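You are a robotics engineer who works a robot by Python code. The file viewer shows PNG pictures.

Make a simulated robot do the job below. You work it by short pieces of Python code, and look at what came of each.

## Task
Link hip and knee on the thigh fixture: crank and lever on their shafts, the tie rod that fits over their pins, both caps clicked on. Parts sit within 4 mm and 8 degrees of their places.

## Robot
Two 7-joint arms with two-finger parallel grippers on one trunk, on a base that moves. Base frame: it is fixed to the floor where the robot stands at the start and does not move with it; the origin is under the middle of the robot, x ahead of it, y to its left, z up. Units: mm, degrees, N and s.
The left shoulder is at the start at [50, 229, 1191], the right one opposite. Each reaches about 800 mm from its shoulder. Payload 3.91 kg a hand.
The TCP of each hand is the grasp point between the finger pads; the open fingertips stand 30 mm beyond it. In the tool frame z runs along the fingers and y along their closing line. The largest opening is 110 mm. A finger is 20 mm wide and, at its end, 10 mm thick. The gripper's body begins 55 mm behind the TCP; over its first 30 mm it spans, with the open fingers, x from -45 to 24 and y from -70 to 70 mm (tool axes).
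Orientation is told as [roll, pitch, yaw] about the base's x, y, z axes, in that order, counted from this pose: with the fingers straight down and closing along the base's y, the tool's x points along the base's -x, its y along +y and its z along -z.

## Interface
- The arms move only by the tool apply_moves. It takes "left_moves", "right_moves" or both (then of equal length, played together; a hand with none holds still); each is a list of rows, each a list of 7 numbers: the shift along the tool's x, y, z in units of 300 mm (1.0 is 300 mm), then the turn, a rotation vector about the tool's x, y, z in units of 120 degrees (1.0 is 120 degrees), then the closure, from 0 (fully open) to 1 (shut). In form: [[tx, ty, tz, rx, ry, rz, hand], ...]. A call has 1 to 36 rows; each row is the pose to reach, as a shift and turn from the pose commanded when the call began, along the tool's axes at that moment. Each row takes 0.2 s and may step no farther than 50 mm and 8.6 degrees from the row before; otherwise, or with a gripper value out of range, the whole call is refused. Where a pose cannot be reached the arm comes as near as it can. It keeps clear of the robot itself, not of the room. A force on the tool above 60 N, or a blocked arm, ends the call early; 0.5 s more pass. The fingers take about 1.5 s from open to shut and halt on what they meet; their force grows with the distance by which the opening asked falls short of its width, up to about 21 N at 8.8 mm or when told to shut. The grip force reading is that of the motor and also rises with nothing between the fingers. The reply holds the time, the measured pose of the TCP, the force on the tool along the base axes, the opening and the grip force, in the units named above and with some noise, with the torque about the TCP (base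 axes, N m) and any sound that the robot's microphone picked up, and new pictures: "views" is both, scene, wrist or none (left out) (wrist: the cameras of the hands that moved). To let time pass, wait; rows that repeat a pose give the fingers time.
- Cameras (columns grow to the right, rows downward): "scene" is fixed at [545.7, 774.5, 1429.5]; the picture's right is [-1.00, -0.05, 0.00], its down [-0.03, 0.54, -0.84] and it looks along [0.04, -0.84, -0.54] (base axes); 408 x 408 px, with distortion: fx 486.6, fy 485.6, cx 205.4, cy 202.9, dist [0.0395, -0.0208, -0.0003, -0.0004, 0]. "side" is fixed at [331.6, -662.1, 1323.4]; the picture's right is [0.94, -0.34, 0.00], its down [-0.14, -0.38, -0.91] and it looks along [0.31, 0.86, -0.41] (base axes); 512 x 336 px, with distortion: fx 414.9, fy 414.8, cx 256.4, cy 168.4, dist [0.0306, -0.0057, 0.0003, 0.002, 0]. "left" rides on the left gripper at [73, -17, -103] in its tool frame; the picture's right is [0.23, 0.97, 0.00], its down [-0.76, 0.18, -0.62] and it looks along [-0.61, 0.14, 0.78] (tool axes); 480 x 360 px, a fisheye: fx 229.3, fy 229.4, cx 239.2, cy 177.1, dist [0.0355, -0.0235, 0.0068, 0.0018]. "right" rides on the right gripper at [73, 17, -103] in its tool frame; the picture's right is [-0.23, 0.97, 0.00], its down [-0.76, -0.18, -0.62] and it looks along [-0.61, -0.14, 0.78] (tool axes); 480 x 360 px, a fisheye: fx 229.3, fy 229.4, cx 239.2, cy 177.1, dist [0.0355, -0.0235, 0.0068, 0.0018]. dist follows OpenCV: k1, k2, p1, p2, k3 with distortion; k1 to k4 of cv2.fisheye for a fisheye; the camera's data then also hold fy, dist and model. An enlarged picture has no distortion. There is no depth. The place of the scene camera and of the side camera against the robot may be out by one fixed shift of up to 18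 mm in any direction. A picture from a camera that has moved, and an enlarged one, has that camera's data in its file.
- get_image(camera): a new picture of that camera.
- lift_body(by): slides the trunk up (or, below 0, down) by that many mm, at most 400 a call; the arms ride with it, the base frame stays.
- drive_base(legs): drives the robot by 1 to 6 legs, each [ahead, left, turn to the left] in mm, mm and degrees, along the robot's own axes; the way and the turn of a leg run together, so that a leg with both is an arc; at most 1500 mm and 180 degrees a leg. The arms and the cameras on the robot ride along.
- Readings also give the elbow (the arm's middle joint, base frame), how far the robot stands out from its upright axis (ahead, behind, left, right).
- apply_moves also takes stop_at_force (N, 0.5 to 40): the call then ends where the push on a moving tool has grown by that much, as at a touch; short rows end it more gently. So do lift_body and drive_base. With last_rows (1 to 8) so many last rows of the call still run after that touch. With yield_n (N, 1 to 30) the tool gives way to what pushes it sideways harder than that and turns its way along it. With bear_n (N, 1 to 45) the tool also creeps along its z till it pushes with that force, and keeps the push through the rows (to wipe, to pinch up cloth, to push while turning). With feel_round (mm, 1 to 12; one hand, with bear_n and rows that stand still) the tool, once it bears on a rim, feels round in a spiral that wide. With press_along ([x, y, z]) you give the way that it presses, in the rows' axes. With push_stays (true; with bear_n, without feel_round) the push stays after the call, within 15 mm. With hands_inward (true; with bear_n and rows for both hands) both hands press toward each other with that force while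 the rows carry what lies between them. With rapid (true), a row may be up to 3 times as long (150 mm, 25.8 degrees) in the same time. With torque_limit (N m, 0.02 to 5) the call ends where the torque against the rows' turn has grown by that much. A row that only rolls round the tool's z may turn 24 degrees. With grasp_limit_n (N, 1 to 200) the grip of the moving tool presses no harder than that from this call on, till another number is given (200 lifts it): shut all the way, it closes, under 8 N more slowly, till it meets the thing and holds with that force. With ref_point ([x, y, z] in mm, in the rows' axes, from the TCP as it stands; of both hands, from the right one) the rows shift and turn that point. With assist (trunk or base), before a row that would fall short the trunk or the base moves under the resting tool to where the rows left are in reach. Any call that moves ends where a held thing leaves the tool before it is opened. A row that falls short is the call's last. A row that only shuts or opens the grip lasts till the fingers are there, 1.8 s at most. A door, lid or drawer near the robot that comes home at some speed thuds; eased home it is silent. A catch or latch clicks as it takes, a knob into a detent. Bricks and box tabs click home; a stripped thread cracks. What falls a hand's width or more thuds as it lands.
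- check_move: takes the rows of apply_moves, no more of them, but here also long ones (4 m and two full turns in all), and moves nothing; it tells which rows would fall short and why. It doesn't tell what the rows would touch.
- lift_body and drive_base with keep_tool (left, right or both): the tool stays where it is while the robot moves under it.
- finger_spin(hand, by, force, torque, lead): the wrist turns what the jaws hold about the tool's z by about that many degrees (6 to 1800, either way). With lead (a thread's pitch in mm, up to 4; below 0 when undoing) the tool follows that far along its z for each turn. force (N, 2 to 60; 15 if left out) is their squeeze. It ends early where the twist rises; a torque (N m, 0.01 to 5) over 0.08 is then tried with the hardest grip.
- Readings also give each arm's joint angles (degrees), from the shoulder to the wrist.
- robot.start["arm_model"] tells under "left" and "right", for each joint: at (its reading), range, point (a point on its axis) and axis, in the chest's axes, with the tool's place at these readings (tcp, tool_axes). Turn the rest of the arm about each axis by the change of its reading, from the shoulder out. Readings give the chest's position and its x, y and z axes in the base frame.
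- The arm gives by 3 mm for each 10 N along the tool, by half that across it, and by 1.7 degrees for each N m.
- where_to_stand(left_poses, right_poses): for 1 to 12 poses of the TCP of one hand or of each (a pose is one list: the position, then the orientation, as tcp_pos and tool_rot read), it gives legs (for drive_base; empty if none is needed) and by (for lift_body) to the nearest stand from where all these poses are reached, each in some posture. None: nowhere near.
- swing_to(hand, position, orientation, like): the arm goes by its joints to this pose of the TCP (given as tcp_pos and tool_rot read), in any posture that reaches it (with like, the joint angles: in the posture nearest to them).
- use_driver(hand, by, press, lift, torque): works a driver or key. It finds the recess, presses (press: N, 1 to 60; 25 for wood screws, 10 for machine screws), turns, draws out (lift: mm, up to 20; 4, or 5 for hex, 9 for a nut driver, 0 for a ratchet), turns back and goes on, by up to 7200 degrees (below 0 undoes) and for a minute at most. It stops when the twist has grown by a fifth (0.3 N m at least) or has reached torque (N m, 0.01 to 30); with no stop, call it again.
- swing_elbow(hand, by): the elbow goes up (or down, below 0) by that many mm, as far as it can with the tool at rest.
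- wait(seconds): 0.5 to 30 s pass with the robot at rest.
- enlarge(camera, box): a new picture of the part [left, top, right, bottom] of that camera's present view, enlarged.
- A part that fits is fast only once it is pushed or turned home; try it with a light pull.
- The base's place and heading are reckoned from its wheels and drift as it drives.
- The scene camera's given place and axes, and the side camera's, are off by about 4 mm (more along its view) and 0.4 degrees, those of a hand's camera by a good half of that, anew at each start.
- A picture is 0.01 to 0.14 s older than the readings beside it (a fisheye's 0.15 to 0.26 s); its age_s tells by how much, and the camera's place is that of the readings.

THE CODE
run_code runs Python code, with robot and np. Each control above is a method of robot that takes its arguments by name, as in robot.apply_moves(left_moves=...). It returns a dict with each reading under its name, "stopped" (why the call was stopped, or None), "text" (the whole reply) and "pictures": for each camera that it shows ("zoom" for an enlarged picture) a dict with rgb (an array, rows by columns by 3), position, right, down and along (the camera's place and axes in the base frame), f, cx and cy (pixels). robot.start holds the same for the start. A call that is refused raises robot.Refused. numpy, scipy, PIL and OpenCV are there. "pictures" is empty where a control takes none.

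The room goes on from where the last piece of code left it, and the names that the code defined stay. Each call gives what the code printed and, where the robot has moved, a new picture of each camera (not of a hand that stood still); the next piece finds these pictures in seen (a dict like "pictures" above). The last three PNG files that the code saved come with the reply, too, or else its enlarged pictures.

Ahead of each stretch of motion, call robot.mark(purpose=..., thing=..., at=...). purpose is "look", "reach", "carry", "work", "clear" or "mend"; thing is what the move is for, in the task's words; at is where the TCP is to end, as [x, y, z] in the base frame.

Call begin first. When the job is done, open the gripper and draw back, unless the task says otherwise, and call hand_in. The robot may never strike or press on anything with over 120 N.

Request:
begin()

```text
The code runs in /workdir/runs/start0.
time: 0.0
left_tcp_pos: [484.6, 174.3, 1162.3]
left_tool_rot: [0.0, 0.0, 0.0]
left_force: [0.3, -1.0, 0.2]
left_wrist_torque: [-0.02, -0.02, 0.02]
left_gripper_width: 110.0
left_gripper_force: 0.1
left_joint angles: [108.1, 36.5, -86.6, 88.2, -75.5, 104.3, -126.0]
left_elbow: [297.9, 397.5, 1273.9]
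right_tcp_pos: [319.1, -151.7, 1186.2]
right_tool_rot: [0.0, 0.0, 0.0]
right_force: [-0.5, -1.1, -0.2]
right_wrist_torque: [-0.01, 0.02, 0.0]
right_gripper_width: 110.0
right_gripper_force: 0.0
right_joint angles: [112.2, 44.5, -75.8, 121.0, -60.1, 106.0, -97.2]
right_elbow: [265.6, -432.2, 1284.1]
trunk travel left (down, up): [-411.0, 92.0]
robot x, y, heading: [0.8, -2.5, 0.1]
stands out: [531.0, 295.0, 461.0, 497.0]
chest position: [1.1, -0.7, 1190.6]
chest axes: [[1.0, 0.0, 0.0], [0.0, 1.0, 0.0], [0.0, 0.0, 1.0]]
at 0 s; pictures: scene, right, left, side
```

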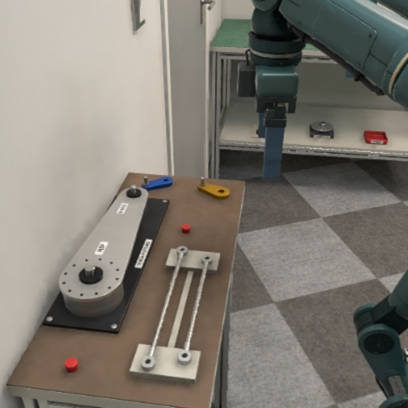

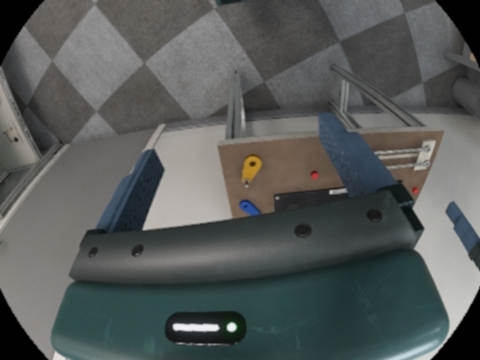

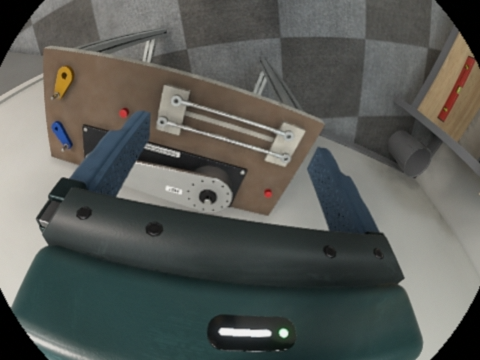

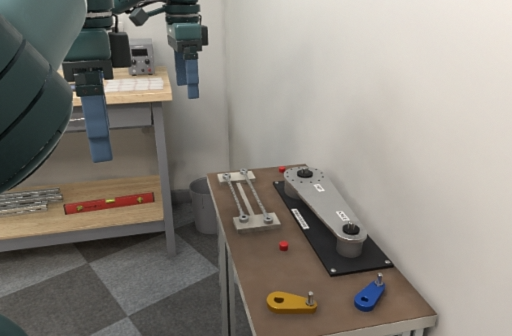

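```python
import numpy as np, cv2
from PIL import Image
print(robot.start.keys())
for k,v in robot.start['pictures'].items():
    print(k, {a:(b if a!='rgb' else b.shape) for a,b in v.items()})
print(robot.start['arm_model'])
def save(p,name,scale=1):
    im=Image.fromarray(p['rgb'] if isinstance(p,dict) else p)
    if scale!=1: im=im.resize((int(im.width*scale),int(im.height*scale)),Image.LANCZOS)
    im.save(name)
r=robot.enlarge(camera='scene',box=[20,160,260,400]); z1=r['pictures']['zoom']; save(z1,'a.png')
print({a:(b if a!='rgb' else b.shape) for a,b in z1.items()})
r=robot.enlarge(camera='side',box=[200,150,440,330]); z2=r['pictures']['zoom']; save(z2,'b.png')
r=robot.enlarge(camera='left',box=[30,30,330,230]); z3=r['pictures']['zoom']; save(z3,'c.png')
```

```text
dict_keys(['stopped', 'text', 'time', 'left_tcp_pos', 'left_tool_rot', 'left_force', 'left_wrist_torque', 'left_gripper_width', 'left_gripper_force', 'left_joint angles', 'left_elbow', 'right_tcp_pos', 'right_tool_rot', 'right_force', 'right_wrist_torque', 'right_gripper_width', 'right_gripper_force', 'right_joint angles', 'right_elbow', 'trunk travel left (down, up)', 'robot x, y, heading', 'stands out', 'chest position', 'chest axes', 'pictures', 'arm_model'])
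scene {'position': array([ 545.7,  774.5, 1429.5]), 'right': array([-0.9989, -0.0462,  0.    ]), 'down': array([-0.025 ,  0.5399, -0.8413]), 'along': array([ 0.0389, -0.8405, -0.5405]), 'f': 486.6, 'cx': 205.4, 'cy': 202.9, 'fy': 485.6, 'dist': array([ 0.0395, -0.0208, -0.0003, -0.0004,  0.    ]), 'model': 'radial', 'age_s': 0.09, 'rgb': (408, 408, 3)}
right {'position': array([ 244.5, -133.6, 1289.4]), 'right': array([2.285e-01, 9.736e-01, 1.000e-04]), 'down': array([ 0.7614, -0.1787,  0.6231]), 'along': array([ 0.6067, -0.1423, -0.7821]), 'f': 229.3, 'cx': 239.2, 'cy': 177.1, 'fy': 229.4, 'dist': array([ 0.0355, -0.0235,  0.0068,  0.0018]), 'model': 'fisheye', 'age_s': 0.177, 'rgb': (360, 480, 3)}
left {'position': array([ 410.3,  157.6, 1265.3]), 'right': array([-0.2273,  0.9738, -0.003 ]), 'down': array([0.7614, 0.1796, 0.623 ]), 'along': array([ 0.6072,  0.1393, -0.7822]), 'f': 229.3, 'cx': 239.2, 'cy': 177.1, 'fy': 229.4, 'dist': array([ 0.0355, -0.0235,  0.0068,  0.0018]), 'model': 'fisheye', 'age_s': 0.242, 'rgb': (360, 480, 3)}
side {'position': array([ 331.6, -662.1, 1323.4]), 'right': array([ 0.9411, -0.3382,  0.    ]), 'down': array([-0.137 , -0.3812, -0.9143]), 'along': array([ 0.3092,  0.8604, -0.405 ]), 'f': 414.9, 'cx': 256.4, 'cy': 168.4, 'fy': 414.8, 'dist': array([ 0.0306, -0.0057,  0.0003,  0.002 ,  0.    ]), 'model': 'radial', 'age_s': 0.105, 'rgb': (336, 512, 3)}
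{'left': {'at': [108.08, 36.48, -86.63, 88.18, -75.53, 104.32, -125.96], 'range': [[-66.0, 170.0], [-23.0, 147.0], [-147.0, 147.0], [2.0, 144.0], [-164.0, 164.0], [-115.0, 115.0], [-172.0, 172.0]], 'point': [[50.0, 164.6, 0.0], [50.0, 229.0, 0.0], [121.1, 284.3, 23.2], [297.9, 397.2, 82.2], [367.5, 334.4, 110.8], [483.8, 174.6, 161.3], [483.8, 174.6, 106.3]], 'axis': [[0.0, -1.0, 0.0], [-0.3103, 0.0, 0.9506], [-0.7644, -0.5945, -0.2495], [0.343, -0.0472, -0.9382], [-0.57, 0.7834, -0.2478], [0.8086, 0.5883, -0.0003], [0.0, 0.0006, 1.0]], 'slides': [False, False, False, False, False, False, False], 'tcp': [483.8, 174.5, -28.7], 'tool_axes': [[-1.0, -0.0013, 0.0], [-0.0013, 1.0, -0.0006], [0.0, -0.0006, -1.0]]}, 'right': {'at': [112.18, 44.54, -75.82, 121.02, -60.08, 105.99, -97.16], 'range': [[-66.0, 170.0], [-23.0, 147.0], [-147.0, 147.0], [2.0, 144.0], [-164.0, 164.0], [-115.0, 115.0], [-172.0, 172.0]], 'point': [[50.0, -164.6, 0.0], [50.0, -229.0, 0.0], [111.4, -294.2, 25.0], [265.4, -432.6, 93.1], [293.8, -346.0, 129.1], [318.3, -151.4, 185.4], [318.3, -151.4, 130.4]], 'axis': [[0.0, -1.0, 0.0], [0.3775, 0.0, -0.926], [0.66, -0.7014, 0.269], [-0.5251, -0.1746, 0.8329], [0.1204, 0.9536, 0.2758], [-0.9921, 0.1253, -0.0003], [0.0004, 0.0002, -1.0]], 'slides': [False, False, False, False, False, False, False], 'tcp': [318.4, -151.4, -4.6], 'tool_axes': [[-1.0, 0.0007, -0.0004], [0.0007, 1.0, 0.0002], [0.0004, 0.0002, -1.0]]}}
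{'position': array([ 545.7,  774.5, 1429.5]), 'right': array([-0.9989, -0.0462,  0.    ]), 'down': array([-0.025 ,  0.5399, -0.8413]), 'along': array([ 0.0389, -0.8405, -0.5405]), 'f': 829.5, 'cx': 314.4, 'cy': 73.1, 'age_s': 0.09, 'rgb': (408, 408, 3)}
at 0 s; pictures: a.png, b.png, c.png
```

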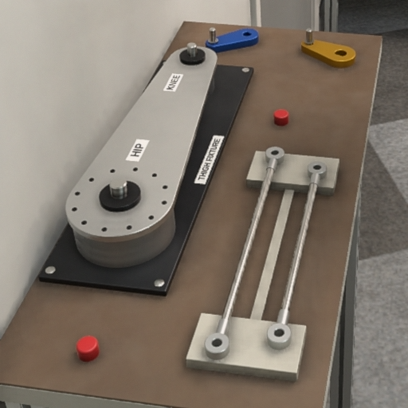

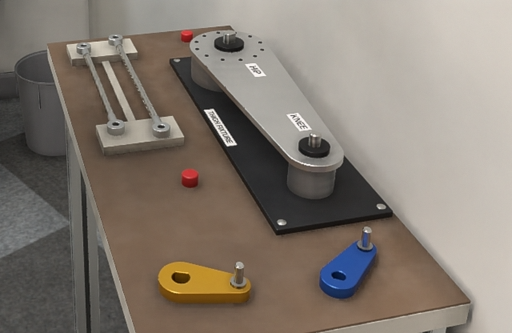

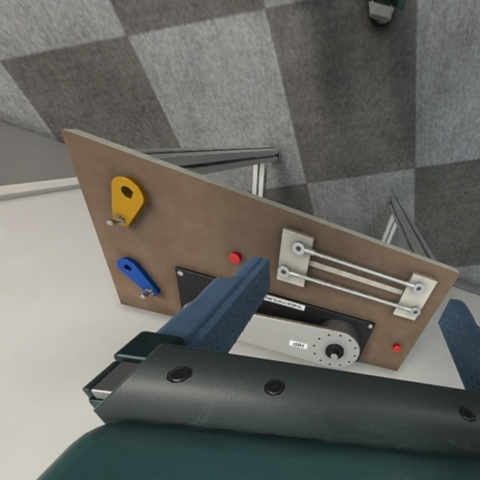

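```python
Z={}
def zoom(cam,box,name,scale=2):
    r=robot.enlarge(camera=cam,box=[int(b) for b in box]); z=r['pictures']['zoom']; Z[name]=z; save(z,name+'.png',scale); return z
zoom('side',[260,275,330,320],'s_yel')
zoom('side',[335,268,405,313],'s_blue')
zoom('side',[320,210,380,250],'s_knee')
```

```text
at 0 s; pictures: s_yel.png, s_blue.png, s_knee.png
```

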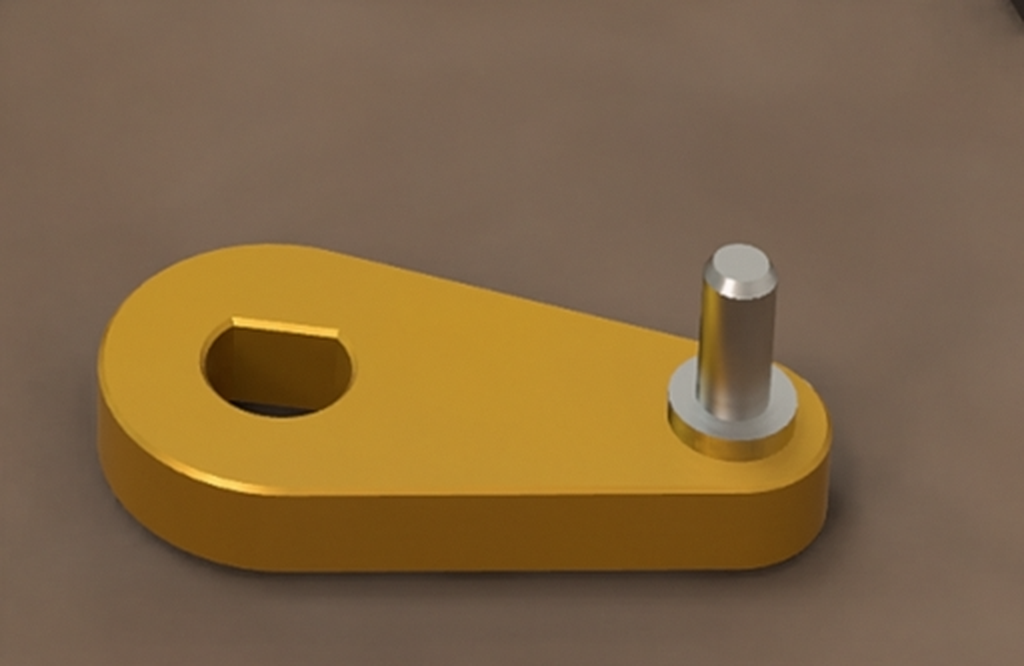

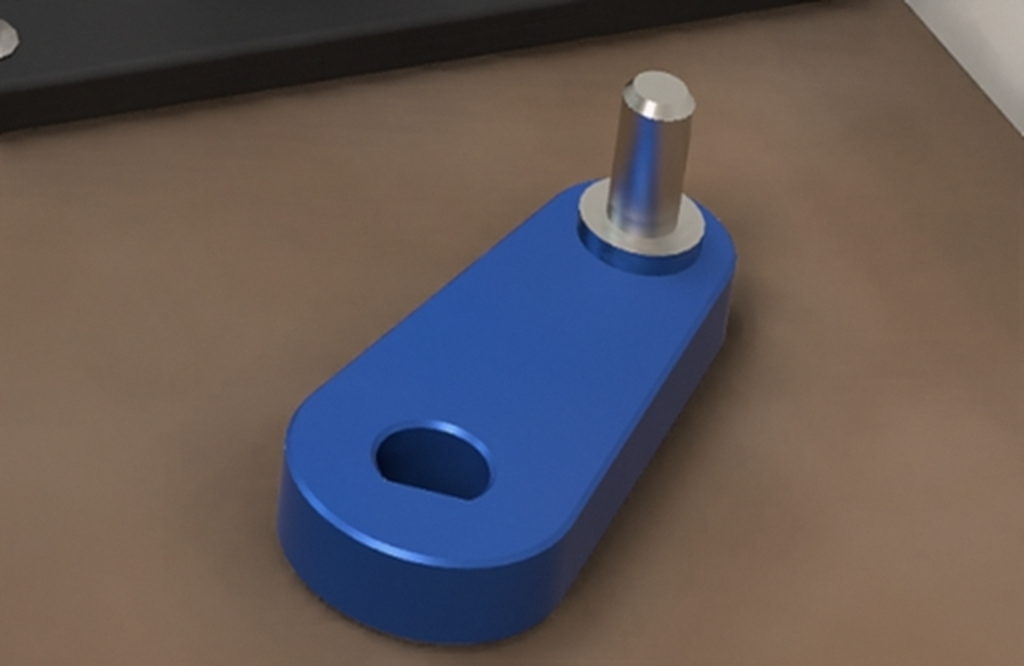

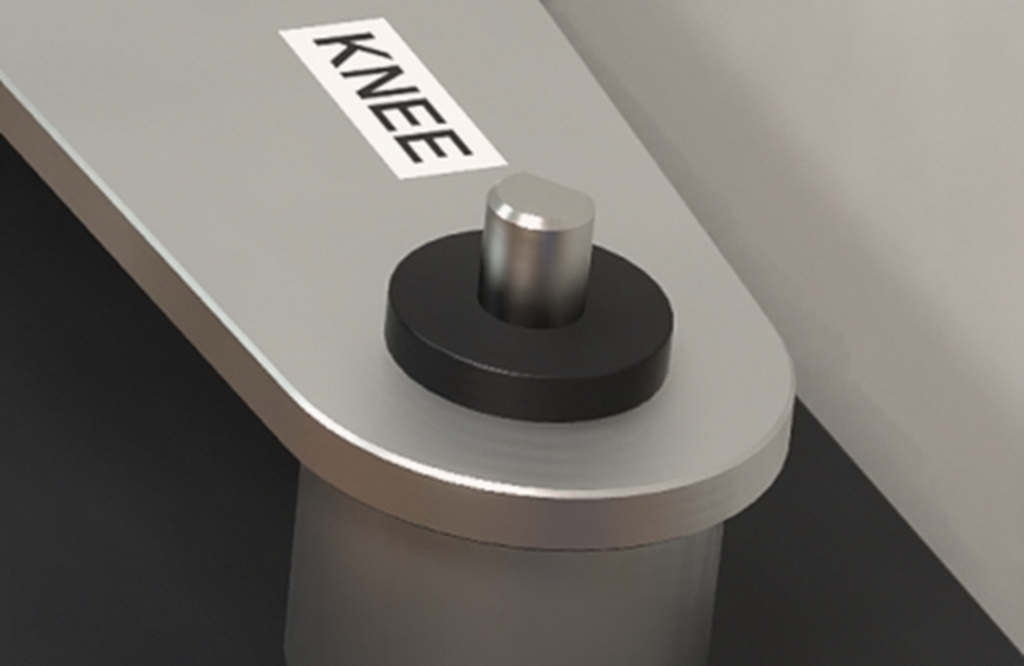

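```python
zoom('side',[275,155,335,195],'s_hip')
zoom('scene',[58,243,122,307],'c_hip')
zoom('scene',[115,160,179,224],'c_knee')
```

```text
at 0 s; pictures: s_hip.png, c_hip.png, c_knee.png
```

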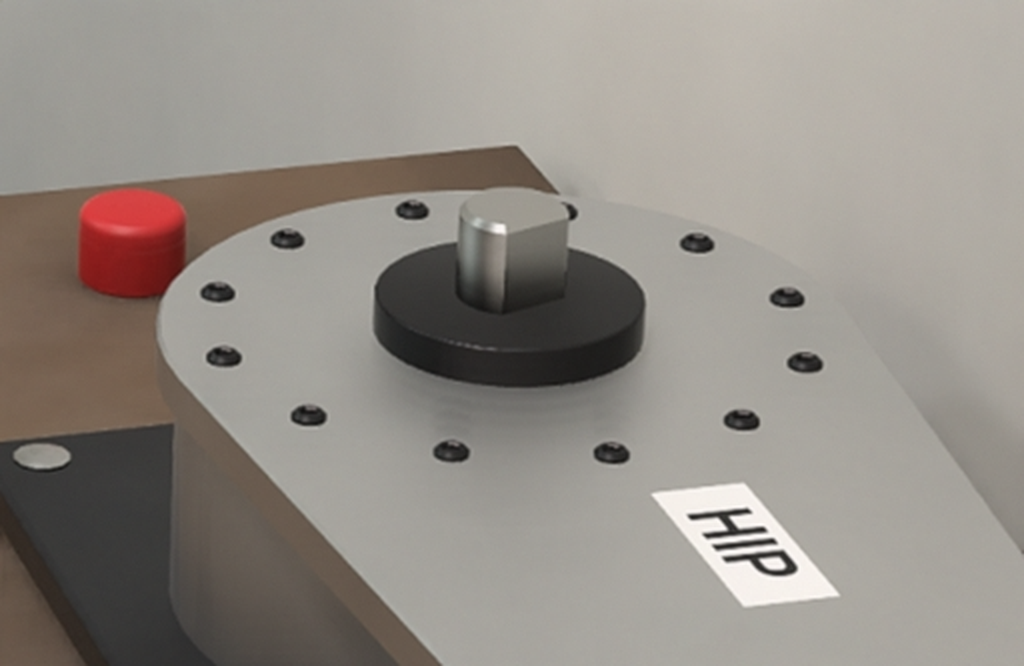

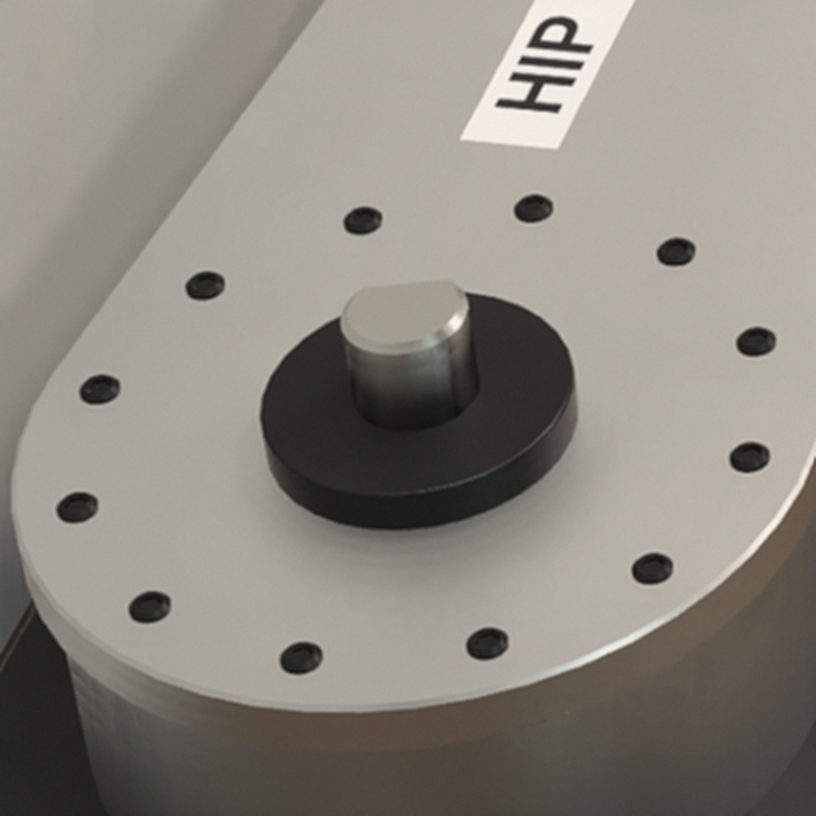

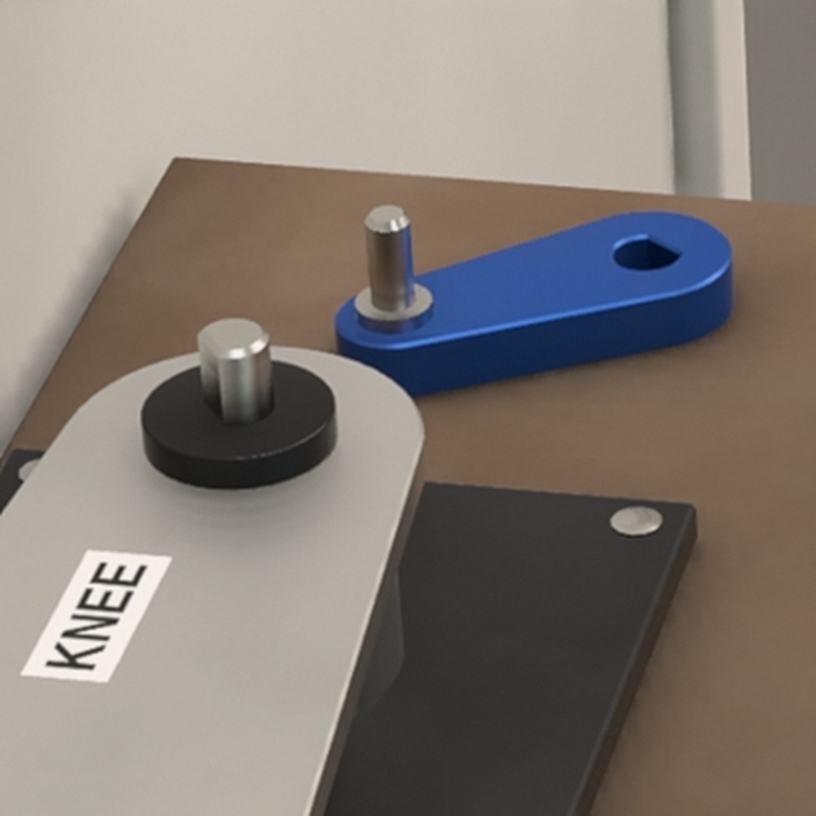

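```python
zoom('scene',[180,160,244,224],'c_yel')
zoom('scene',[160,215,224,279],'c_rodA')
zoom('scene',[125,320,205,400],'c_rodB')
```

```text
at 0 s; pictures: c_yel.png, c_rodA.png, c_rodB.png
```

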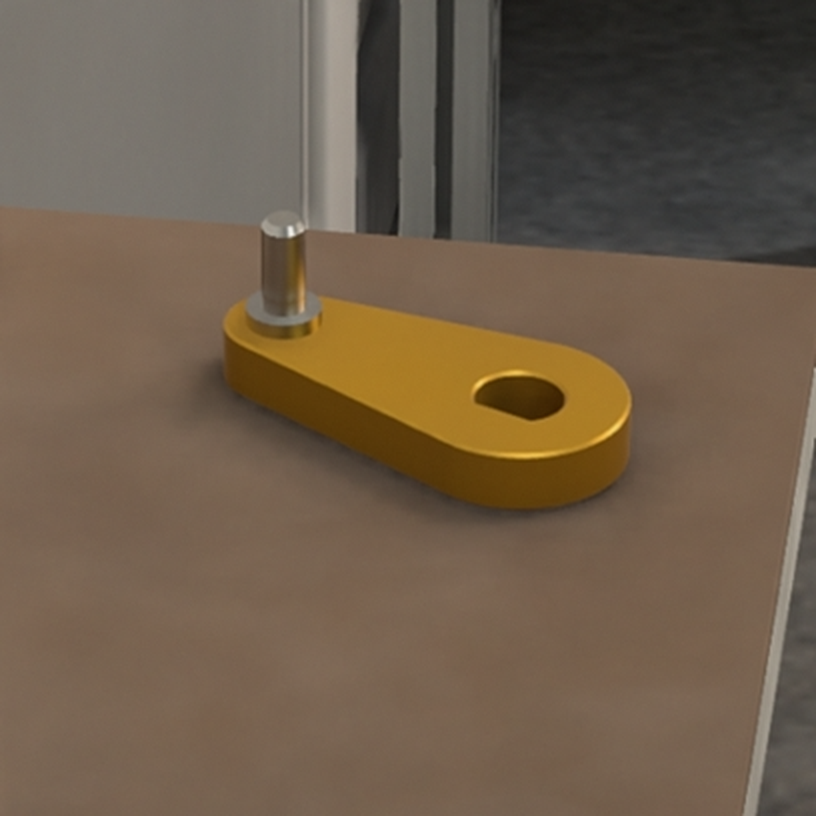

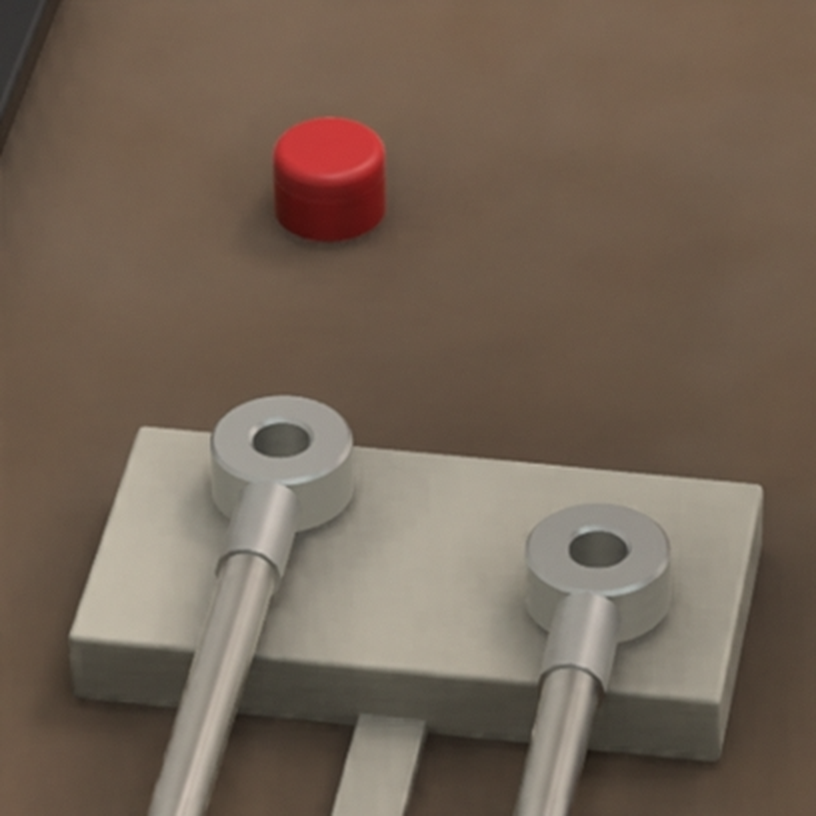

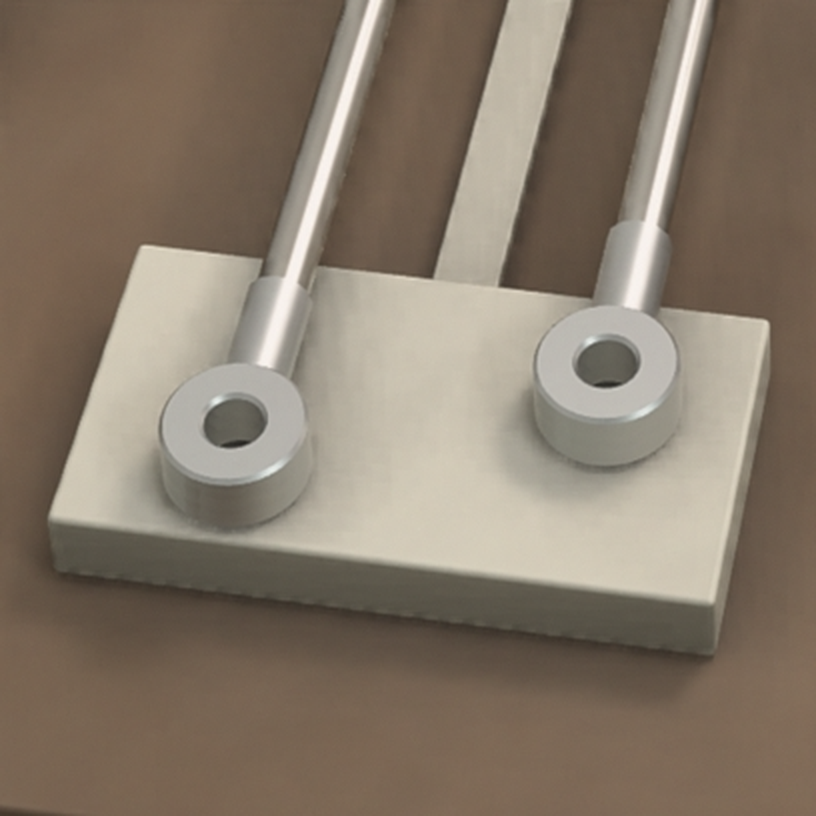

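```python
zoom('side',[222,205,302,257],'s_rodA')
zoom('side',[202,155,272,200],'s_rodB')
zoom('scene',[36,305,126,395],'c_capB')
```

```text
at 0 s; pictures: s_rodA.png, s_rodB.png, c_capB.png
```

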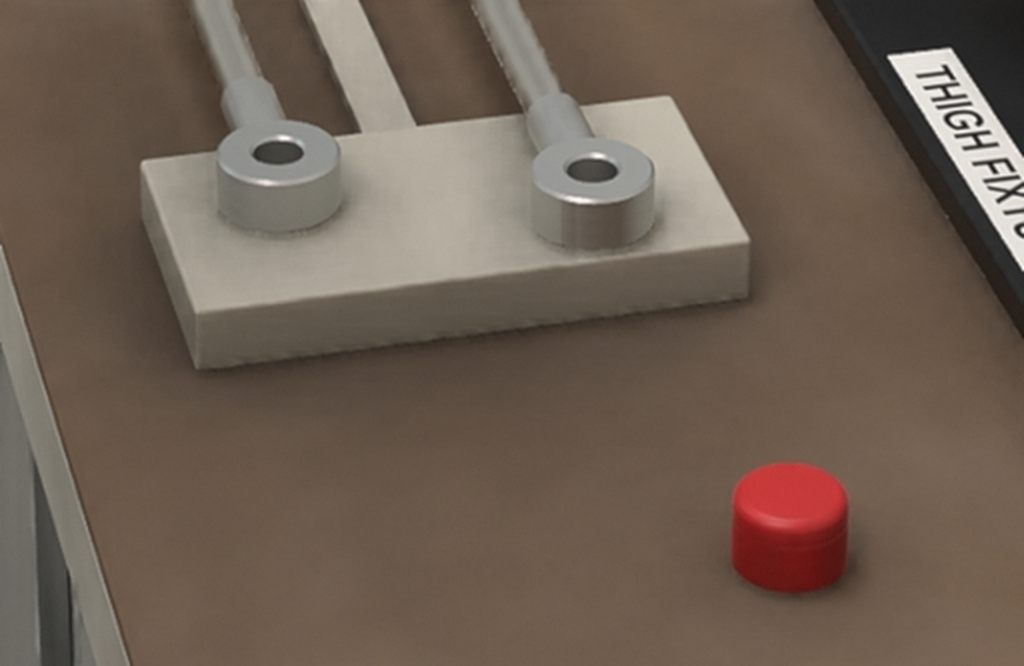

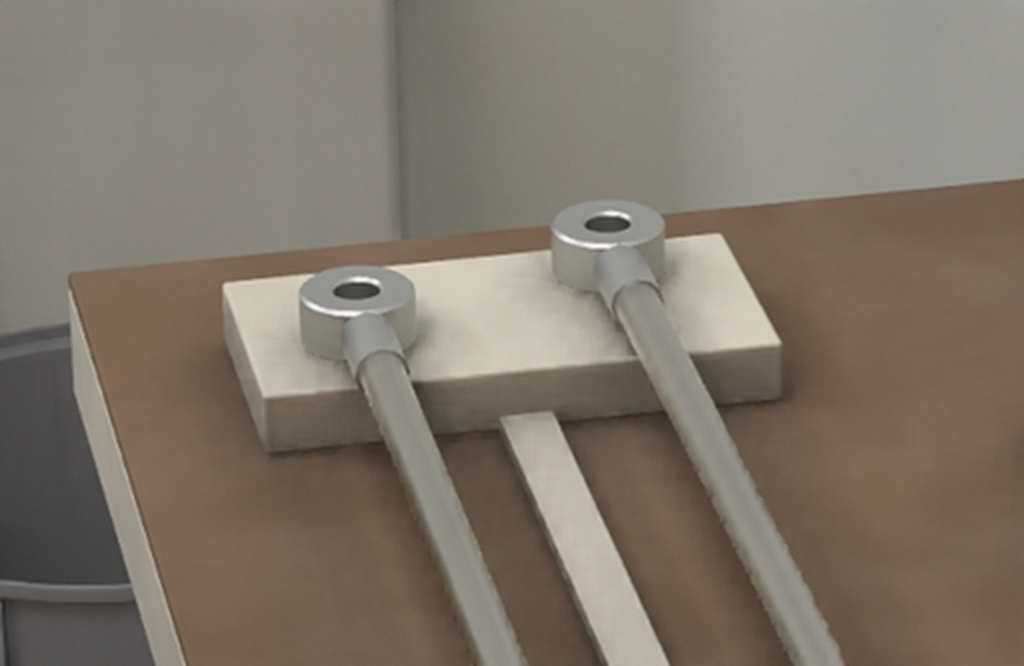

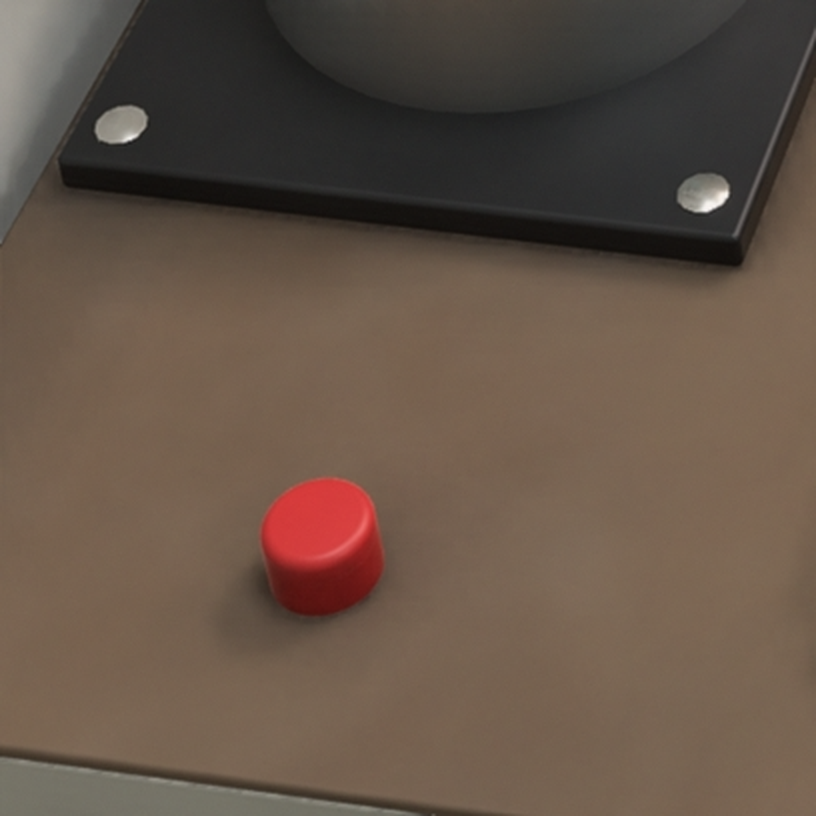

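```python
zoom('left',[35,55,95,115],'l_yel')
zoom('left',[35,108,95,168],'l_blue')
zoom('left',[110,70,200,160],'l_rodA')
for k in ['l_yel','l_blue','l_rodA','s_yel','c_yel']:
    print(k,{a:(b if a!='rgb' else b.shape) for a,b in Z[k].items()})
```

```text
l_yel {'position': array([ 410.3,  157.6, 1265.3]), 'right': array([-0.2273,  0.9738, -0.003 ]), 'down': array([0.7614, 0.1796, 0.623 ]), 'along': array([ 0.6072,  0.1393, -0.7822]), 'f': 741.0, 'cx': 1026.2, 'cy': 664.1, 'age_s': 0.242, 'rgb': (480, 480, 3)}
l_blue {'position': array([ 410.3,  157.6, 1265.3]), 'right': array([-0.2273,  0.9738, -0.003 ]), 'down': array([0.7614, 0.1796, 0.623 ]), 'along': array([ 0.6072,  0.1393, -0.7822]), 'f': 898.1, 'cx': 1124.1, 'cy': 450.3, 'age_s': 0.242, 'rgb': (480, 480, 3)}
l_rodA {'position': array([ 410.3,  157.6, 1265.3]), 'right': array([-0.2273,  0.9738, -0.003 ]), 'down': array([0.7614, 0.1796, 0.623 ]), 'along': array([ 0.6072,  0.1393, -0.7822]), 'f': 950.2, 'cx': 644.2, 'cy': 542.6, 'age_s': 0.242, 'rgb': (480, 480, 3)}
s_yel {'position': array([ 331.6, -662.1, 1323.4]), 'right': array([ 0.9411, -0.3382,  0.    ]), 'down': array([-0.137 , -0.3812, -0.9143]), 'along': array([ 0.3092,  0.8604, -0.405 ]), 'f': 3045.2, 'cx': -25.6, 'cy': -777.8, 'age_s': 0.105, 'rgb': (333, 512, 3)}
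c_yel {'position': array([ 545.7,  774.5, 1429.5]), 'right': array([-0.9989, -0.0462,  0.    ]), 'down': array([-0.025 ,  0.5399, -0.8413]), 'along': array([ 0.0389, -0.8405, -0.5405]), 'f': 3097.6, 'cx': 161.8, 'cy': 273.5, 'age_s': 0.09, 'rgb': (408, 408, 3)}
at 0 s; pictures: l_yel.png, l_blue.png, l_rodA.png
```

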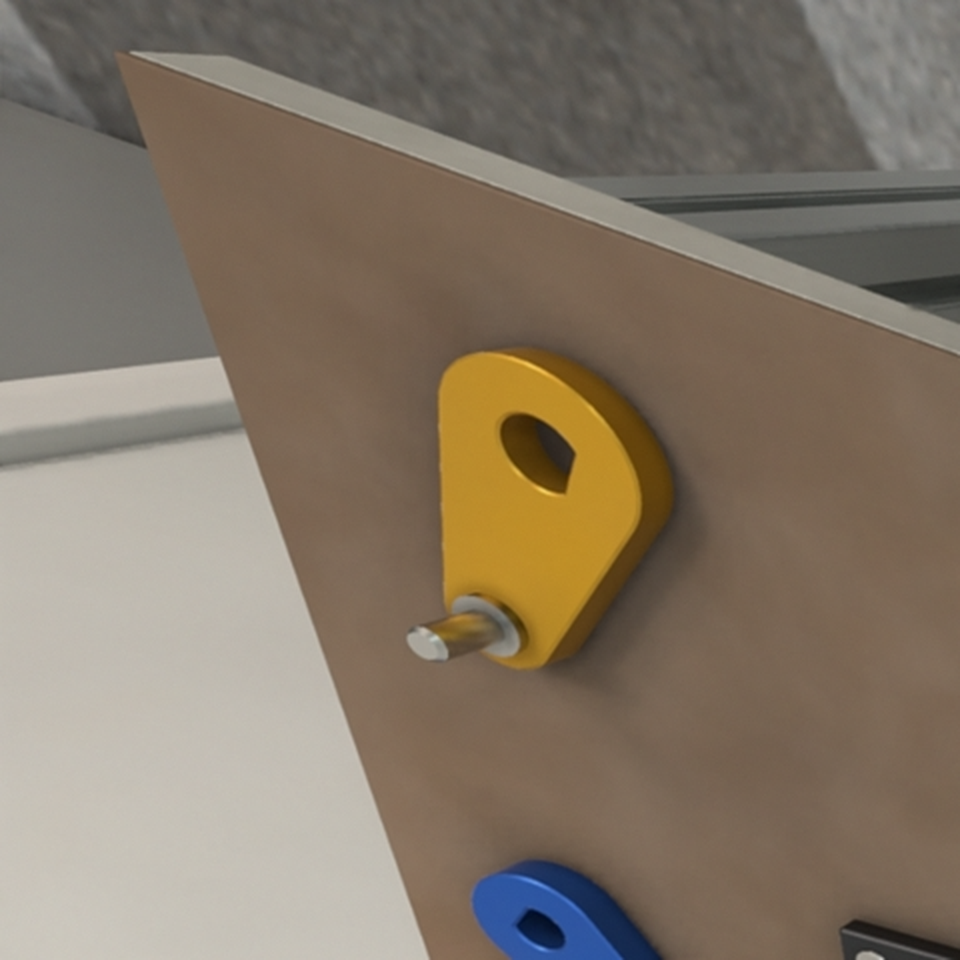

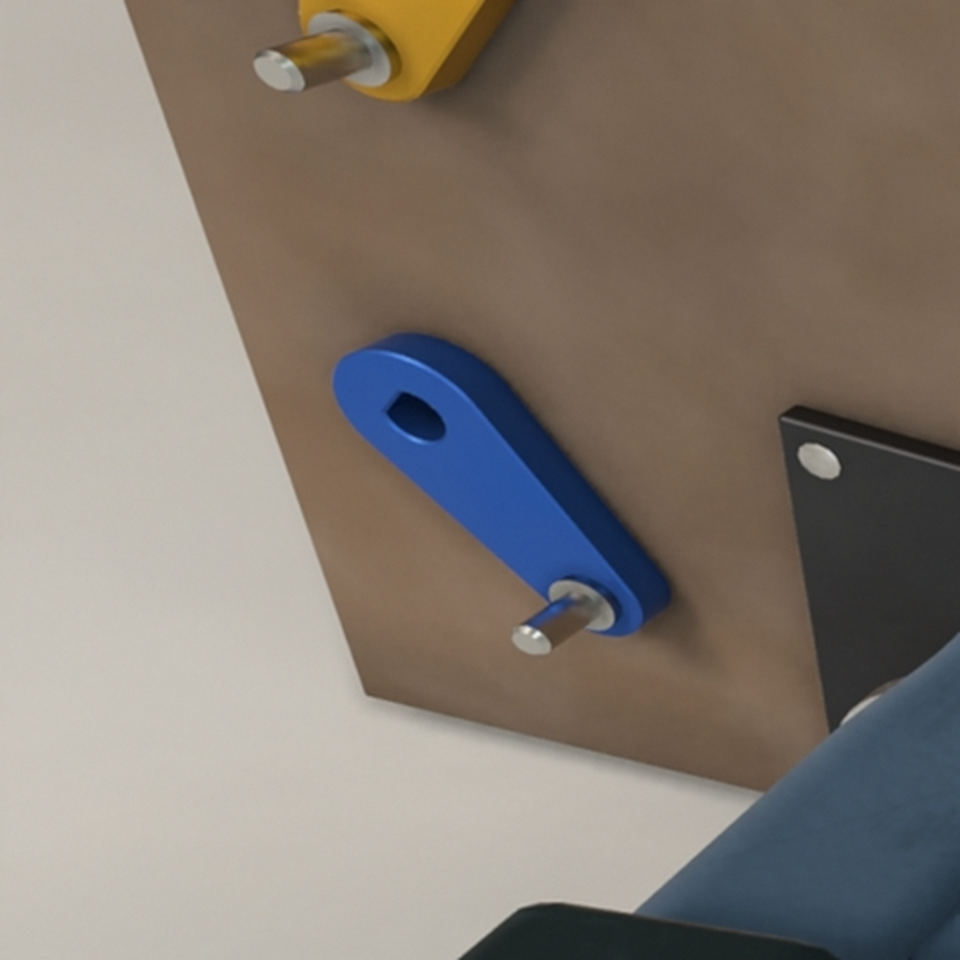

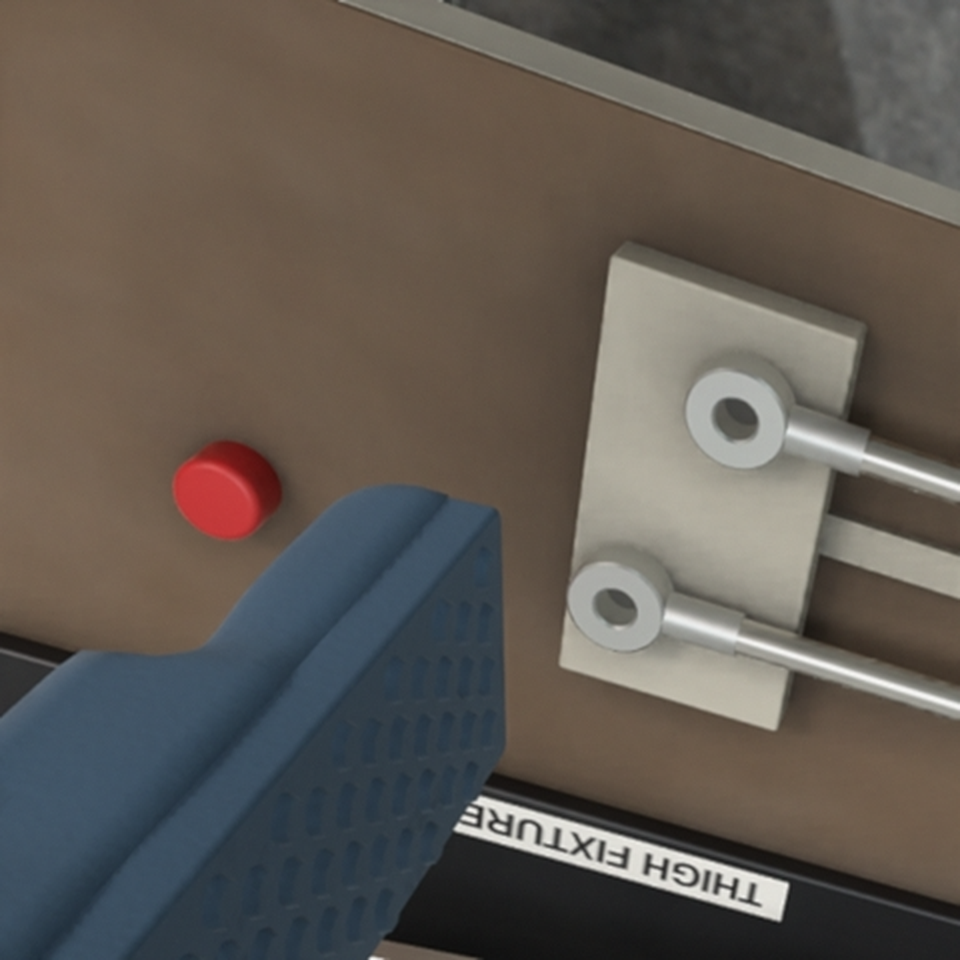

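```python
zoom('left',[235,115,325,205],'l_rodB')
zoom('left',[175,160,245,230],'l_hip')
zoom('right',[215,145,295,225],'r_yel')
```

```text
at 0 s; pictures: l_rodB.png, l_hip.png, r_yel.png
```

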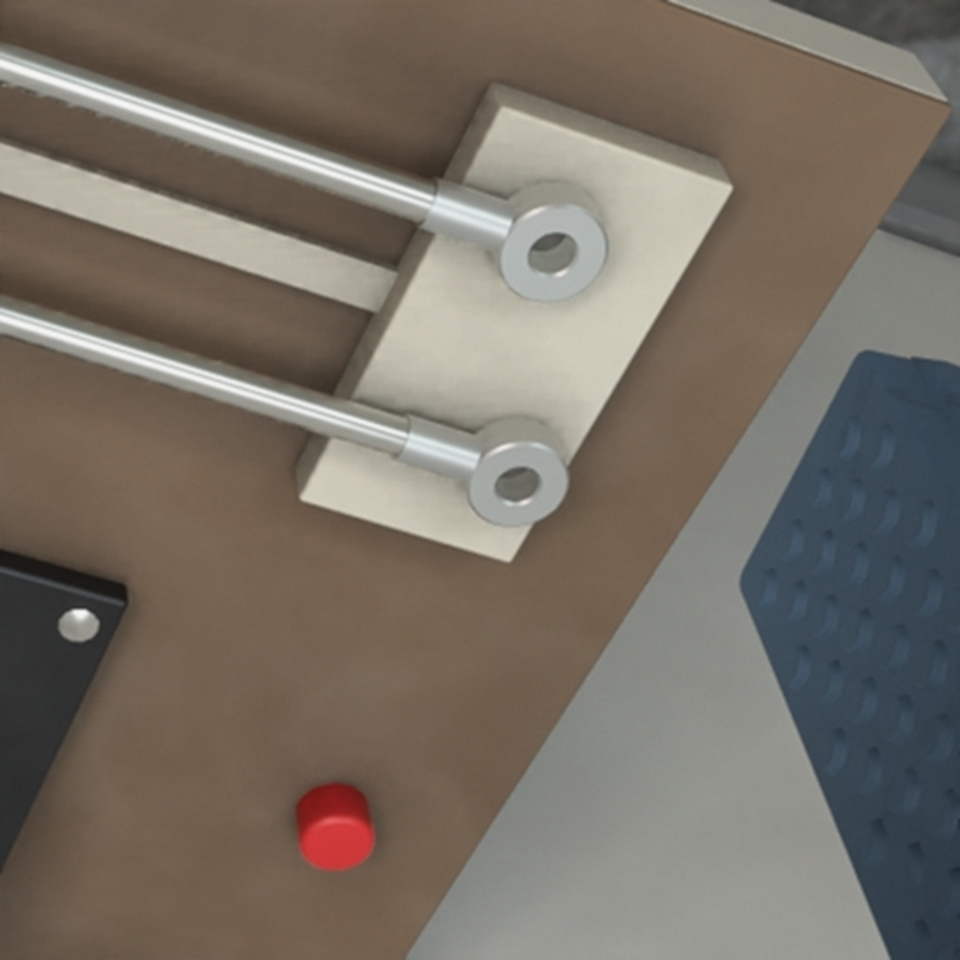

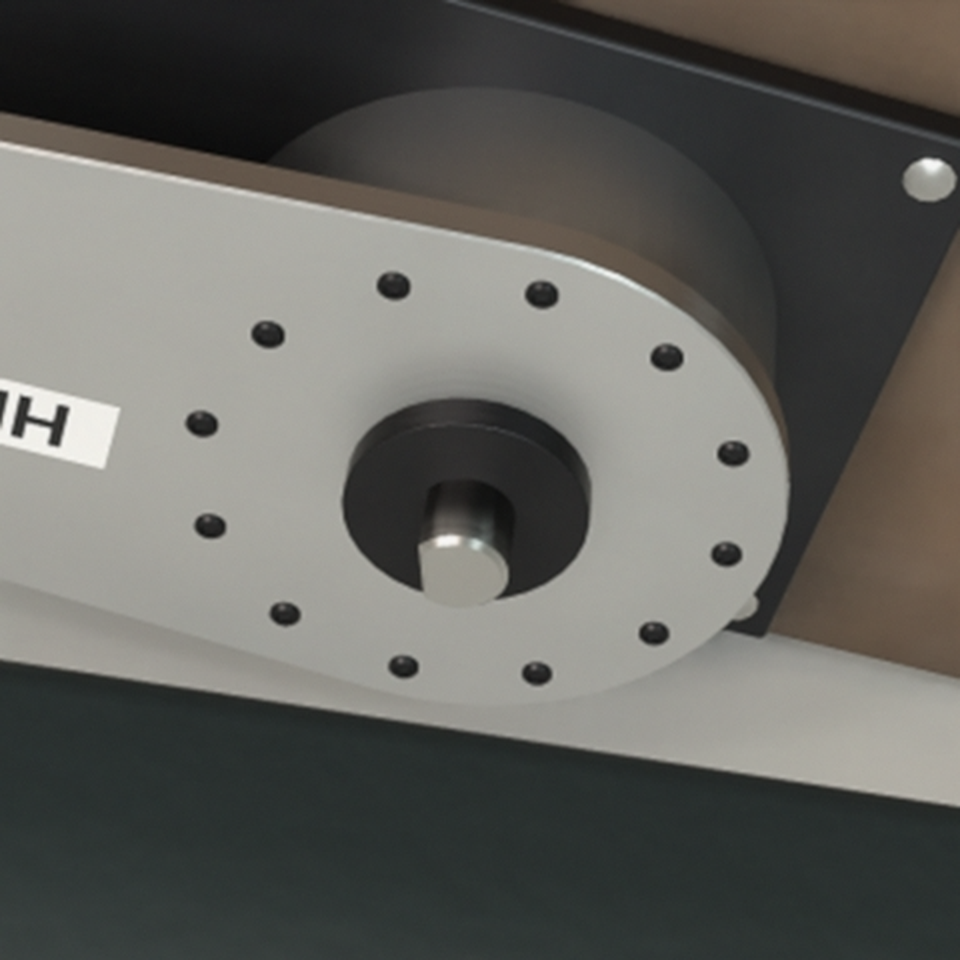

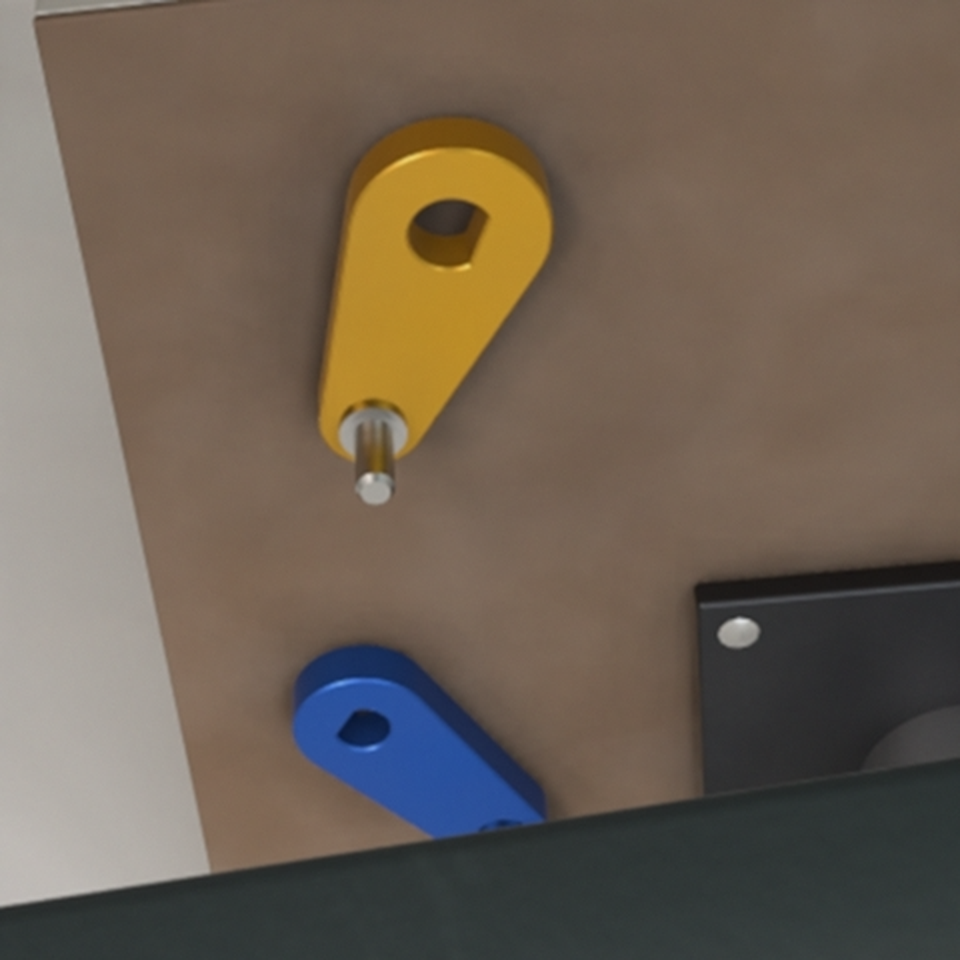

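```python
zoom('right',[270,150,350,215],'r_capA')
zoom('right',[385,125,450,200],'r_rodB')
zoom('side',[320,240,440,330],'s_plate')
```

```text
at 0 s; pictures: r_capA.png, r_rodB.png, s_plate.png
```

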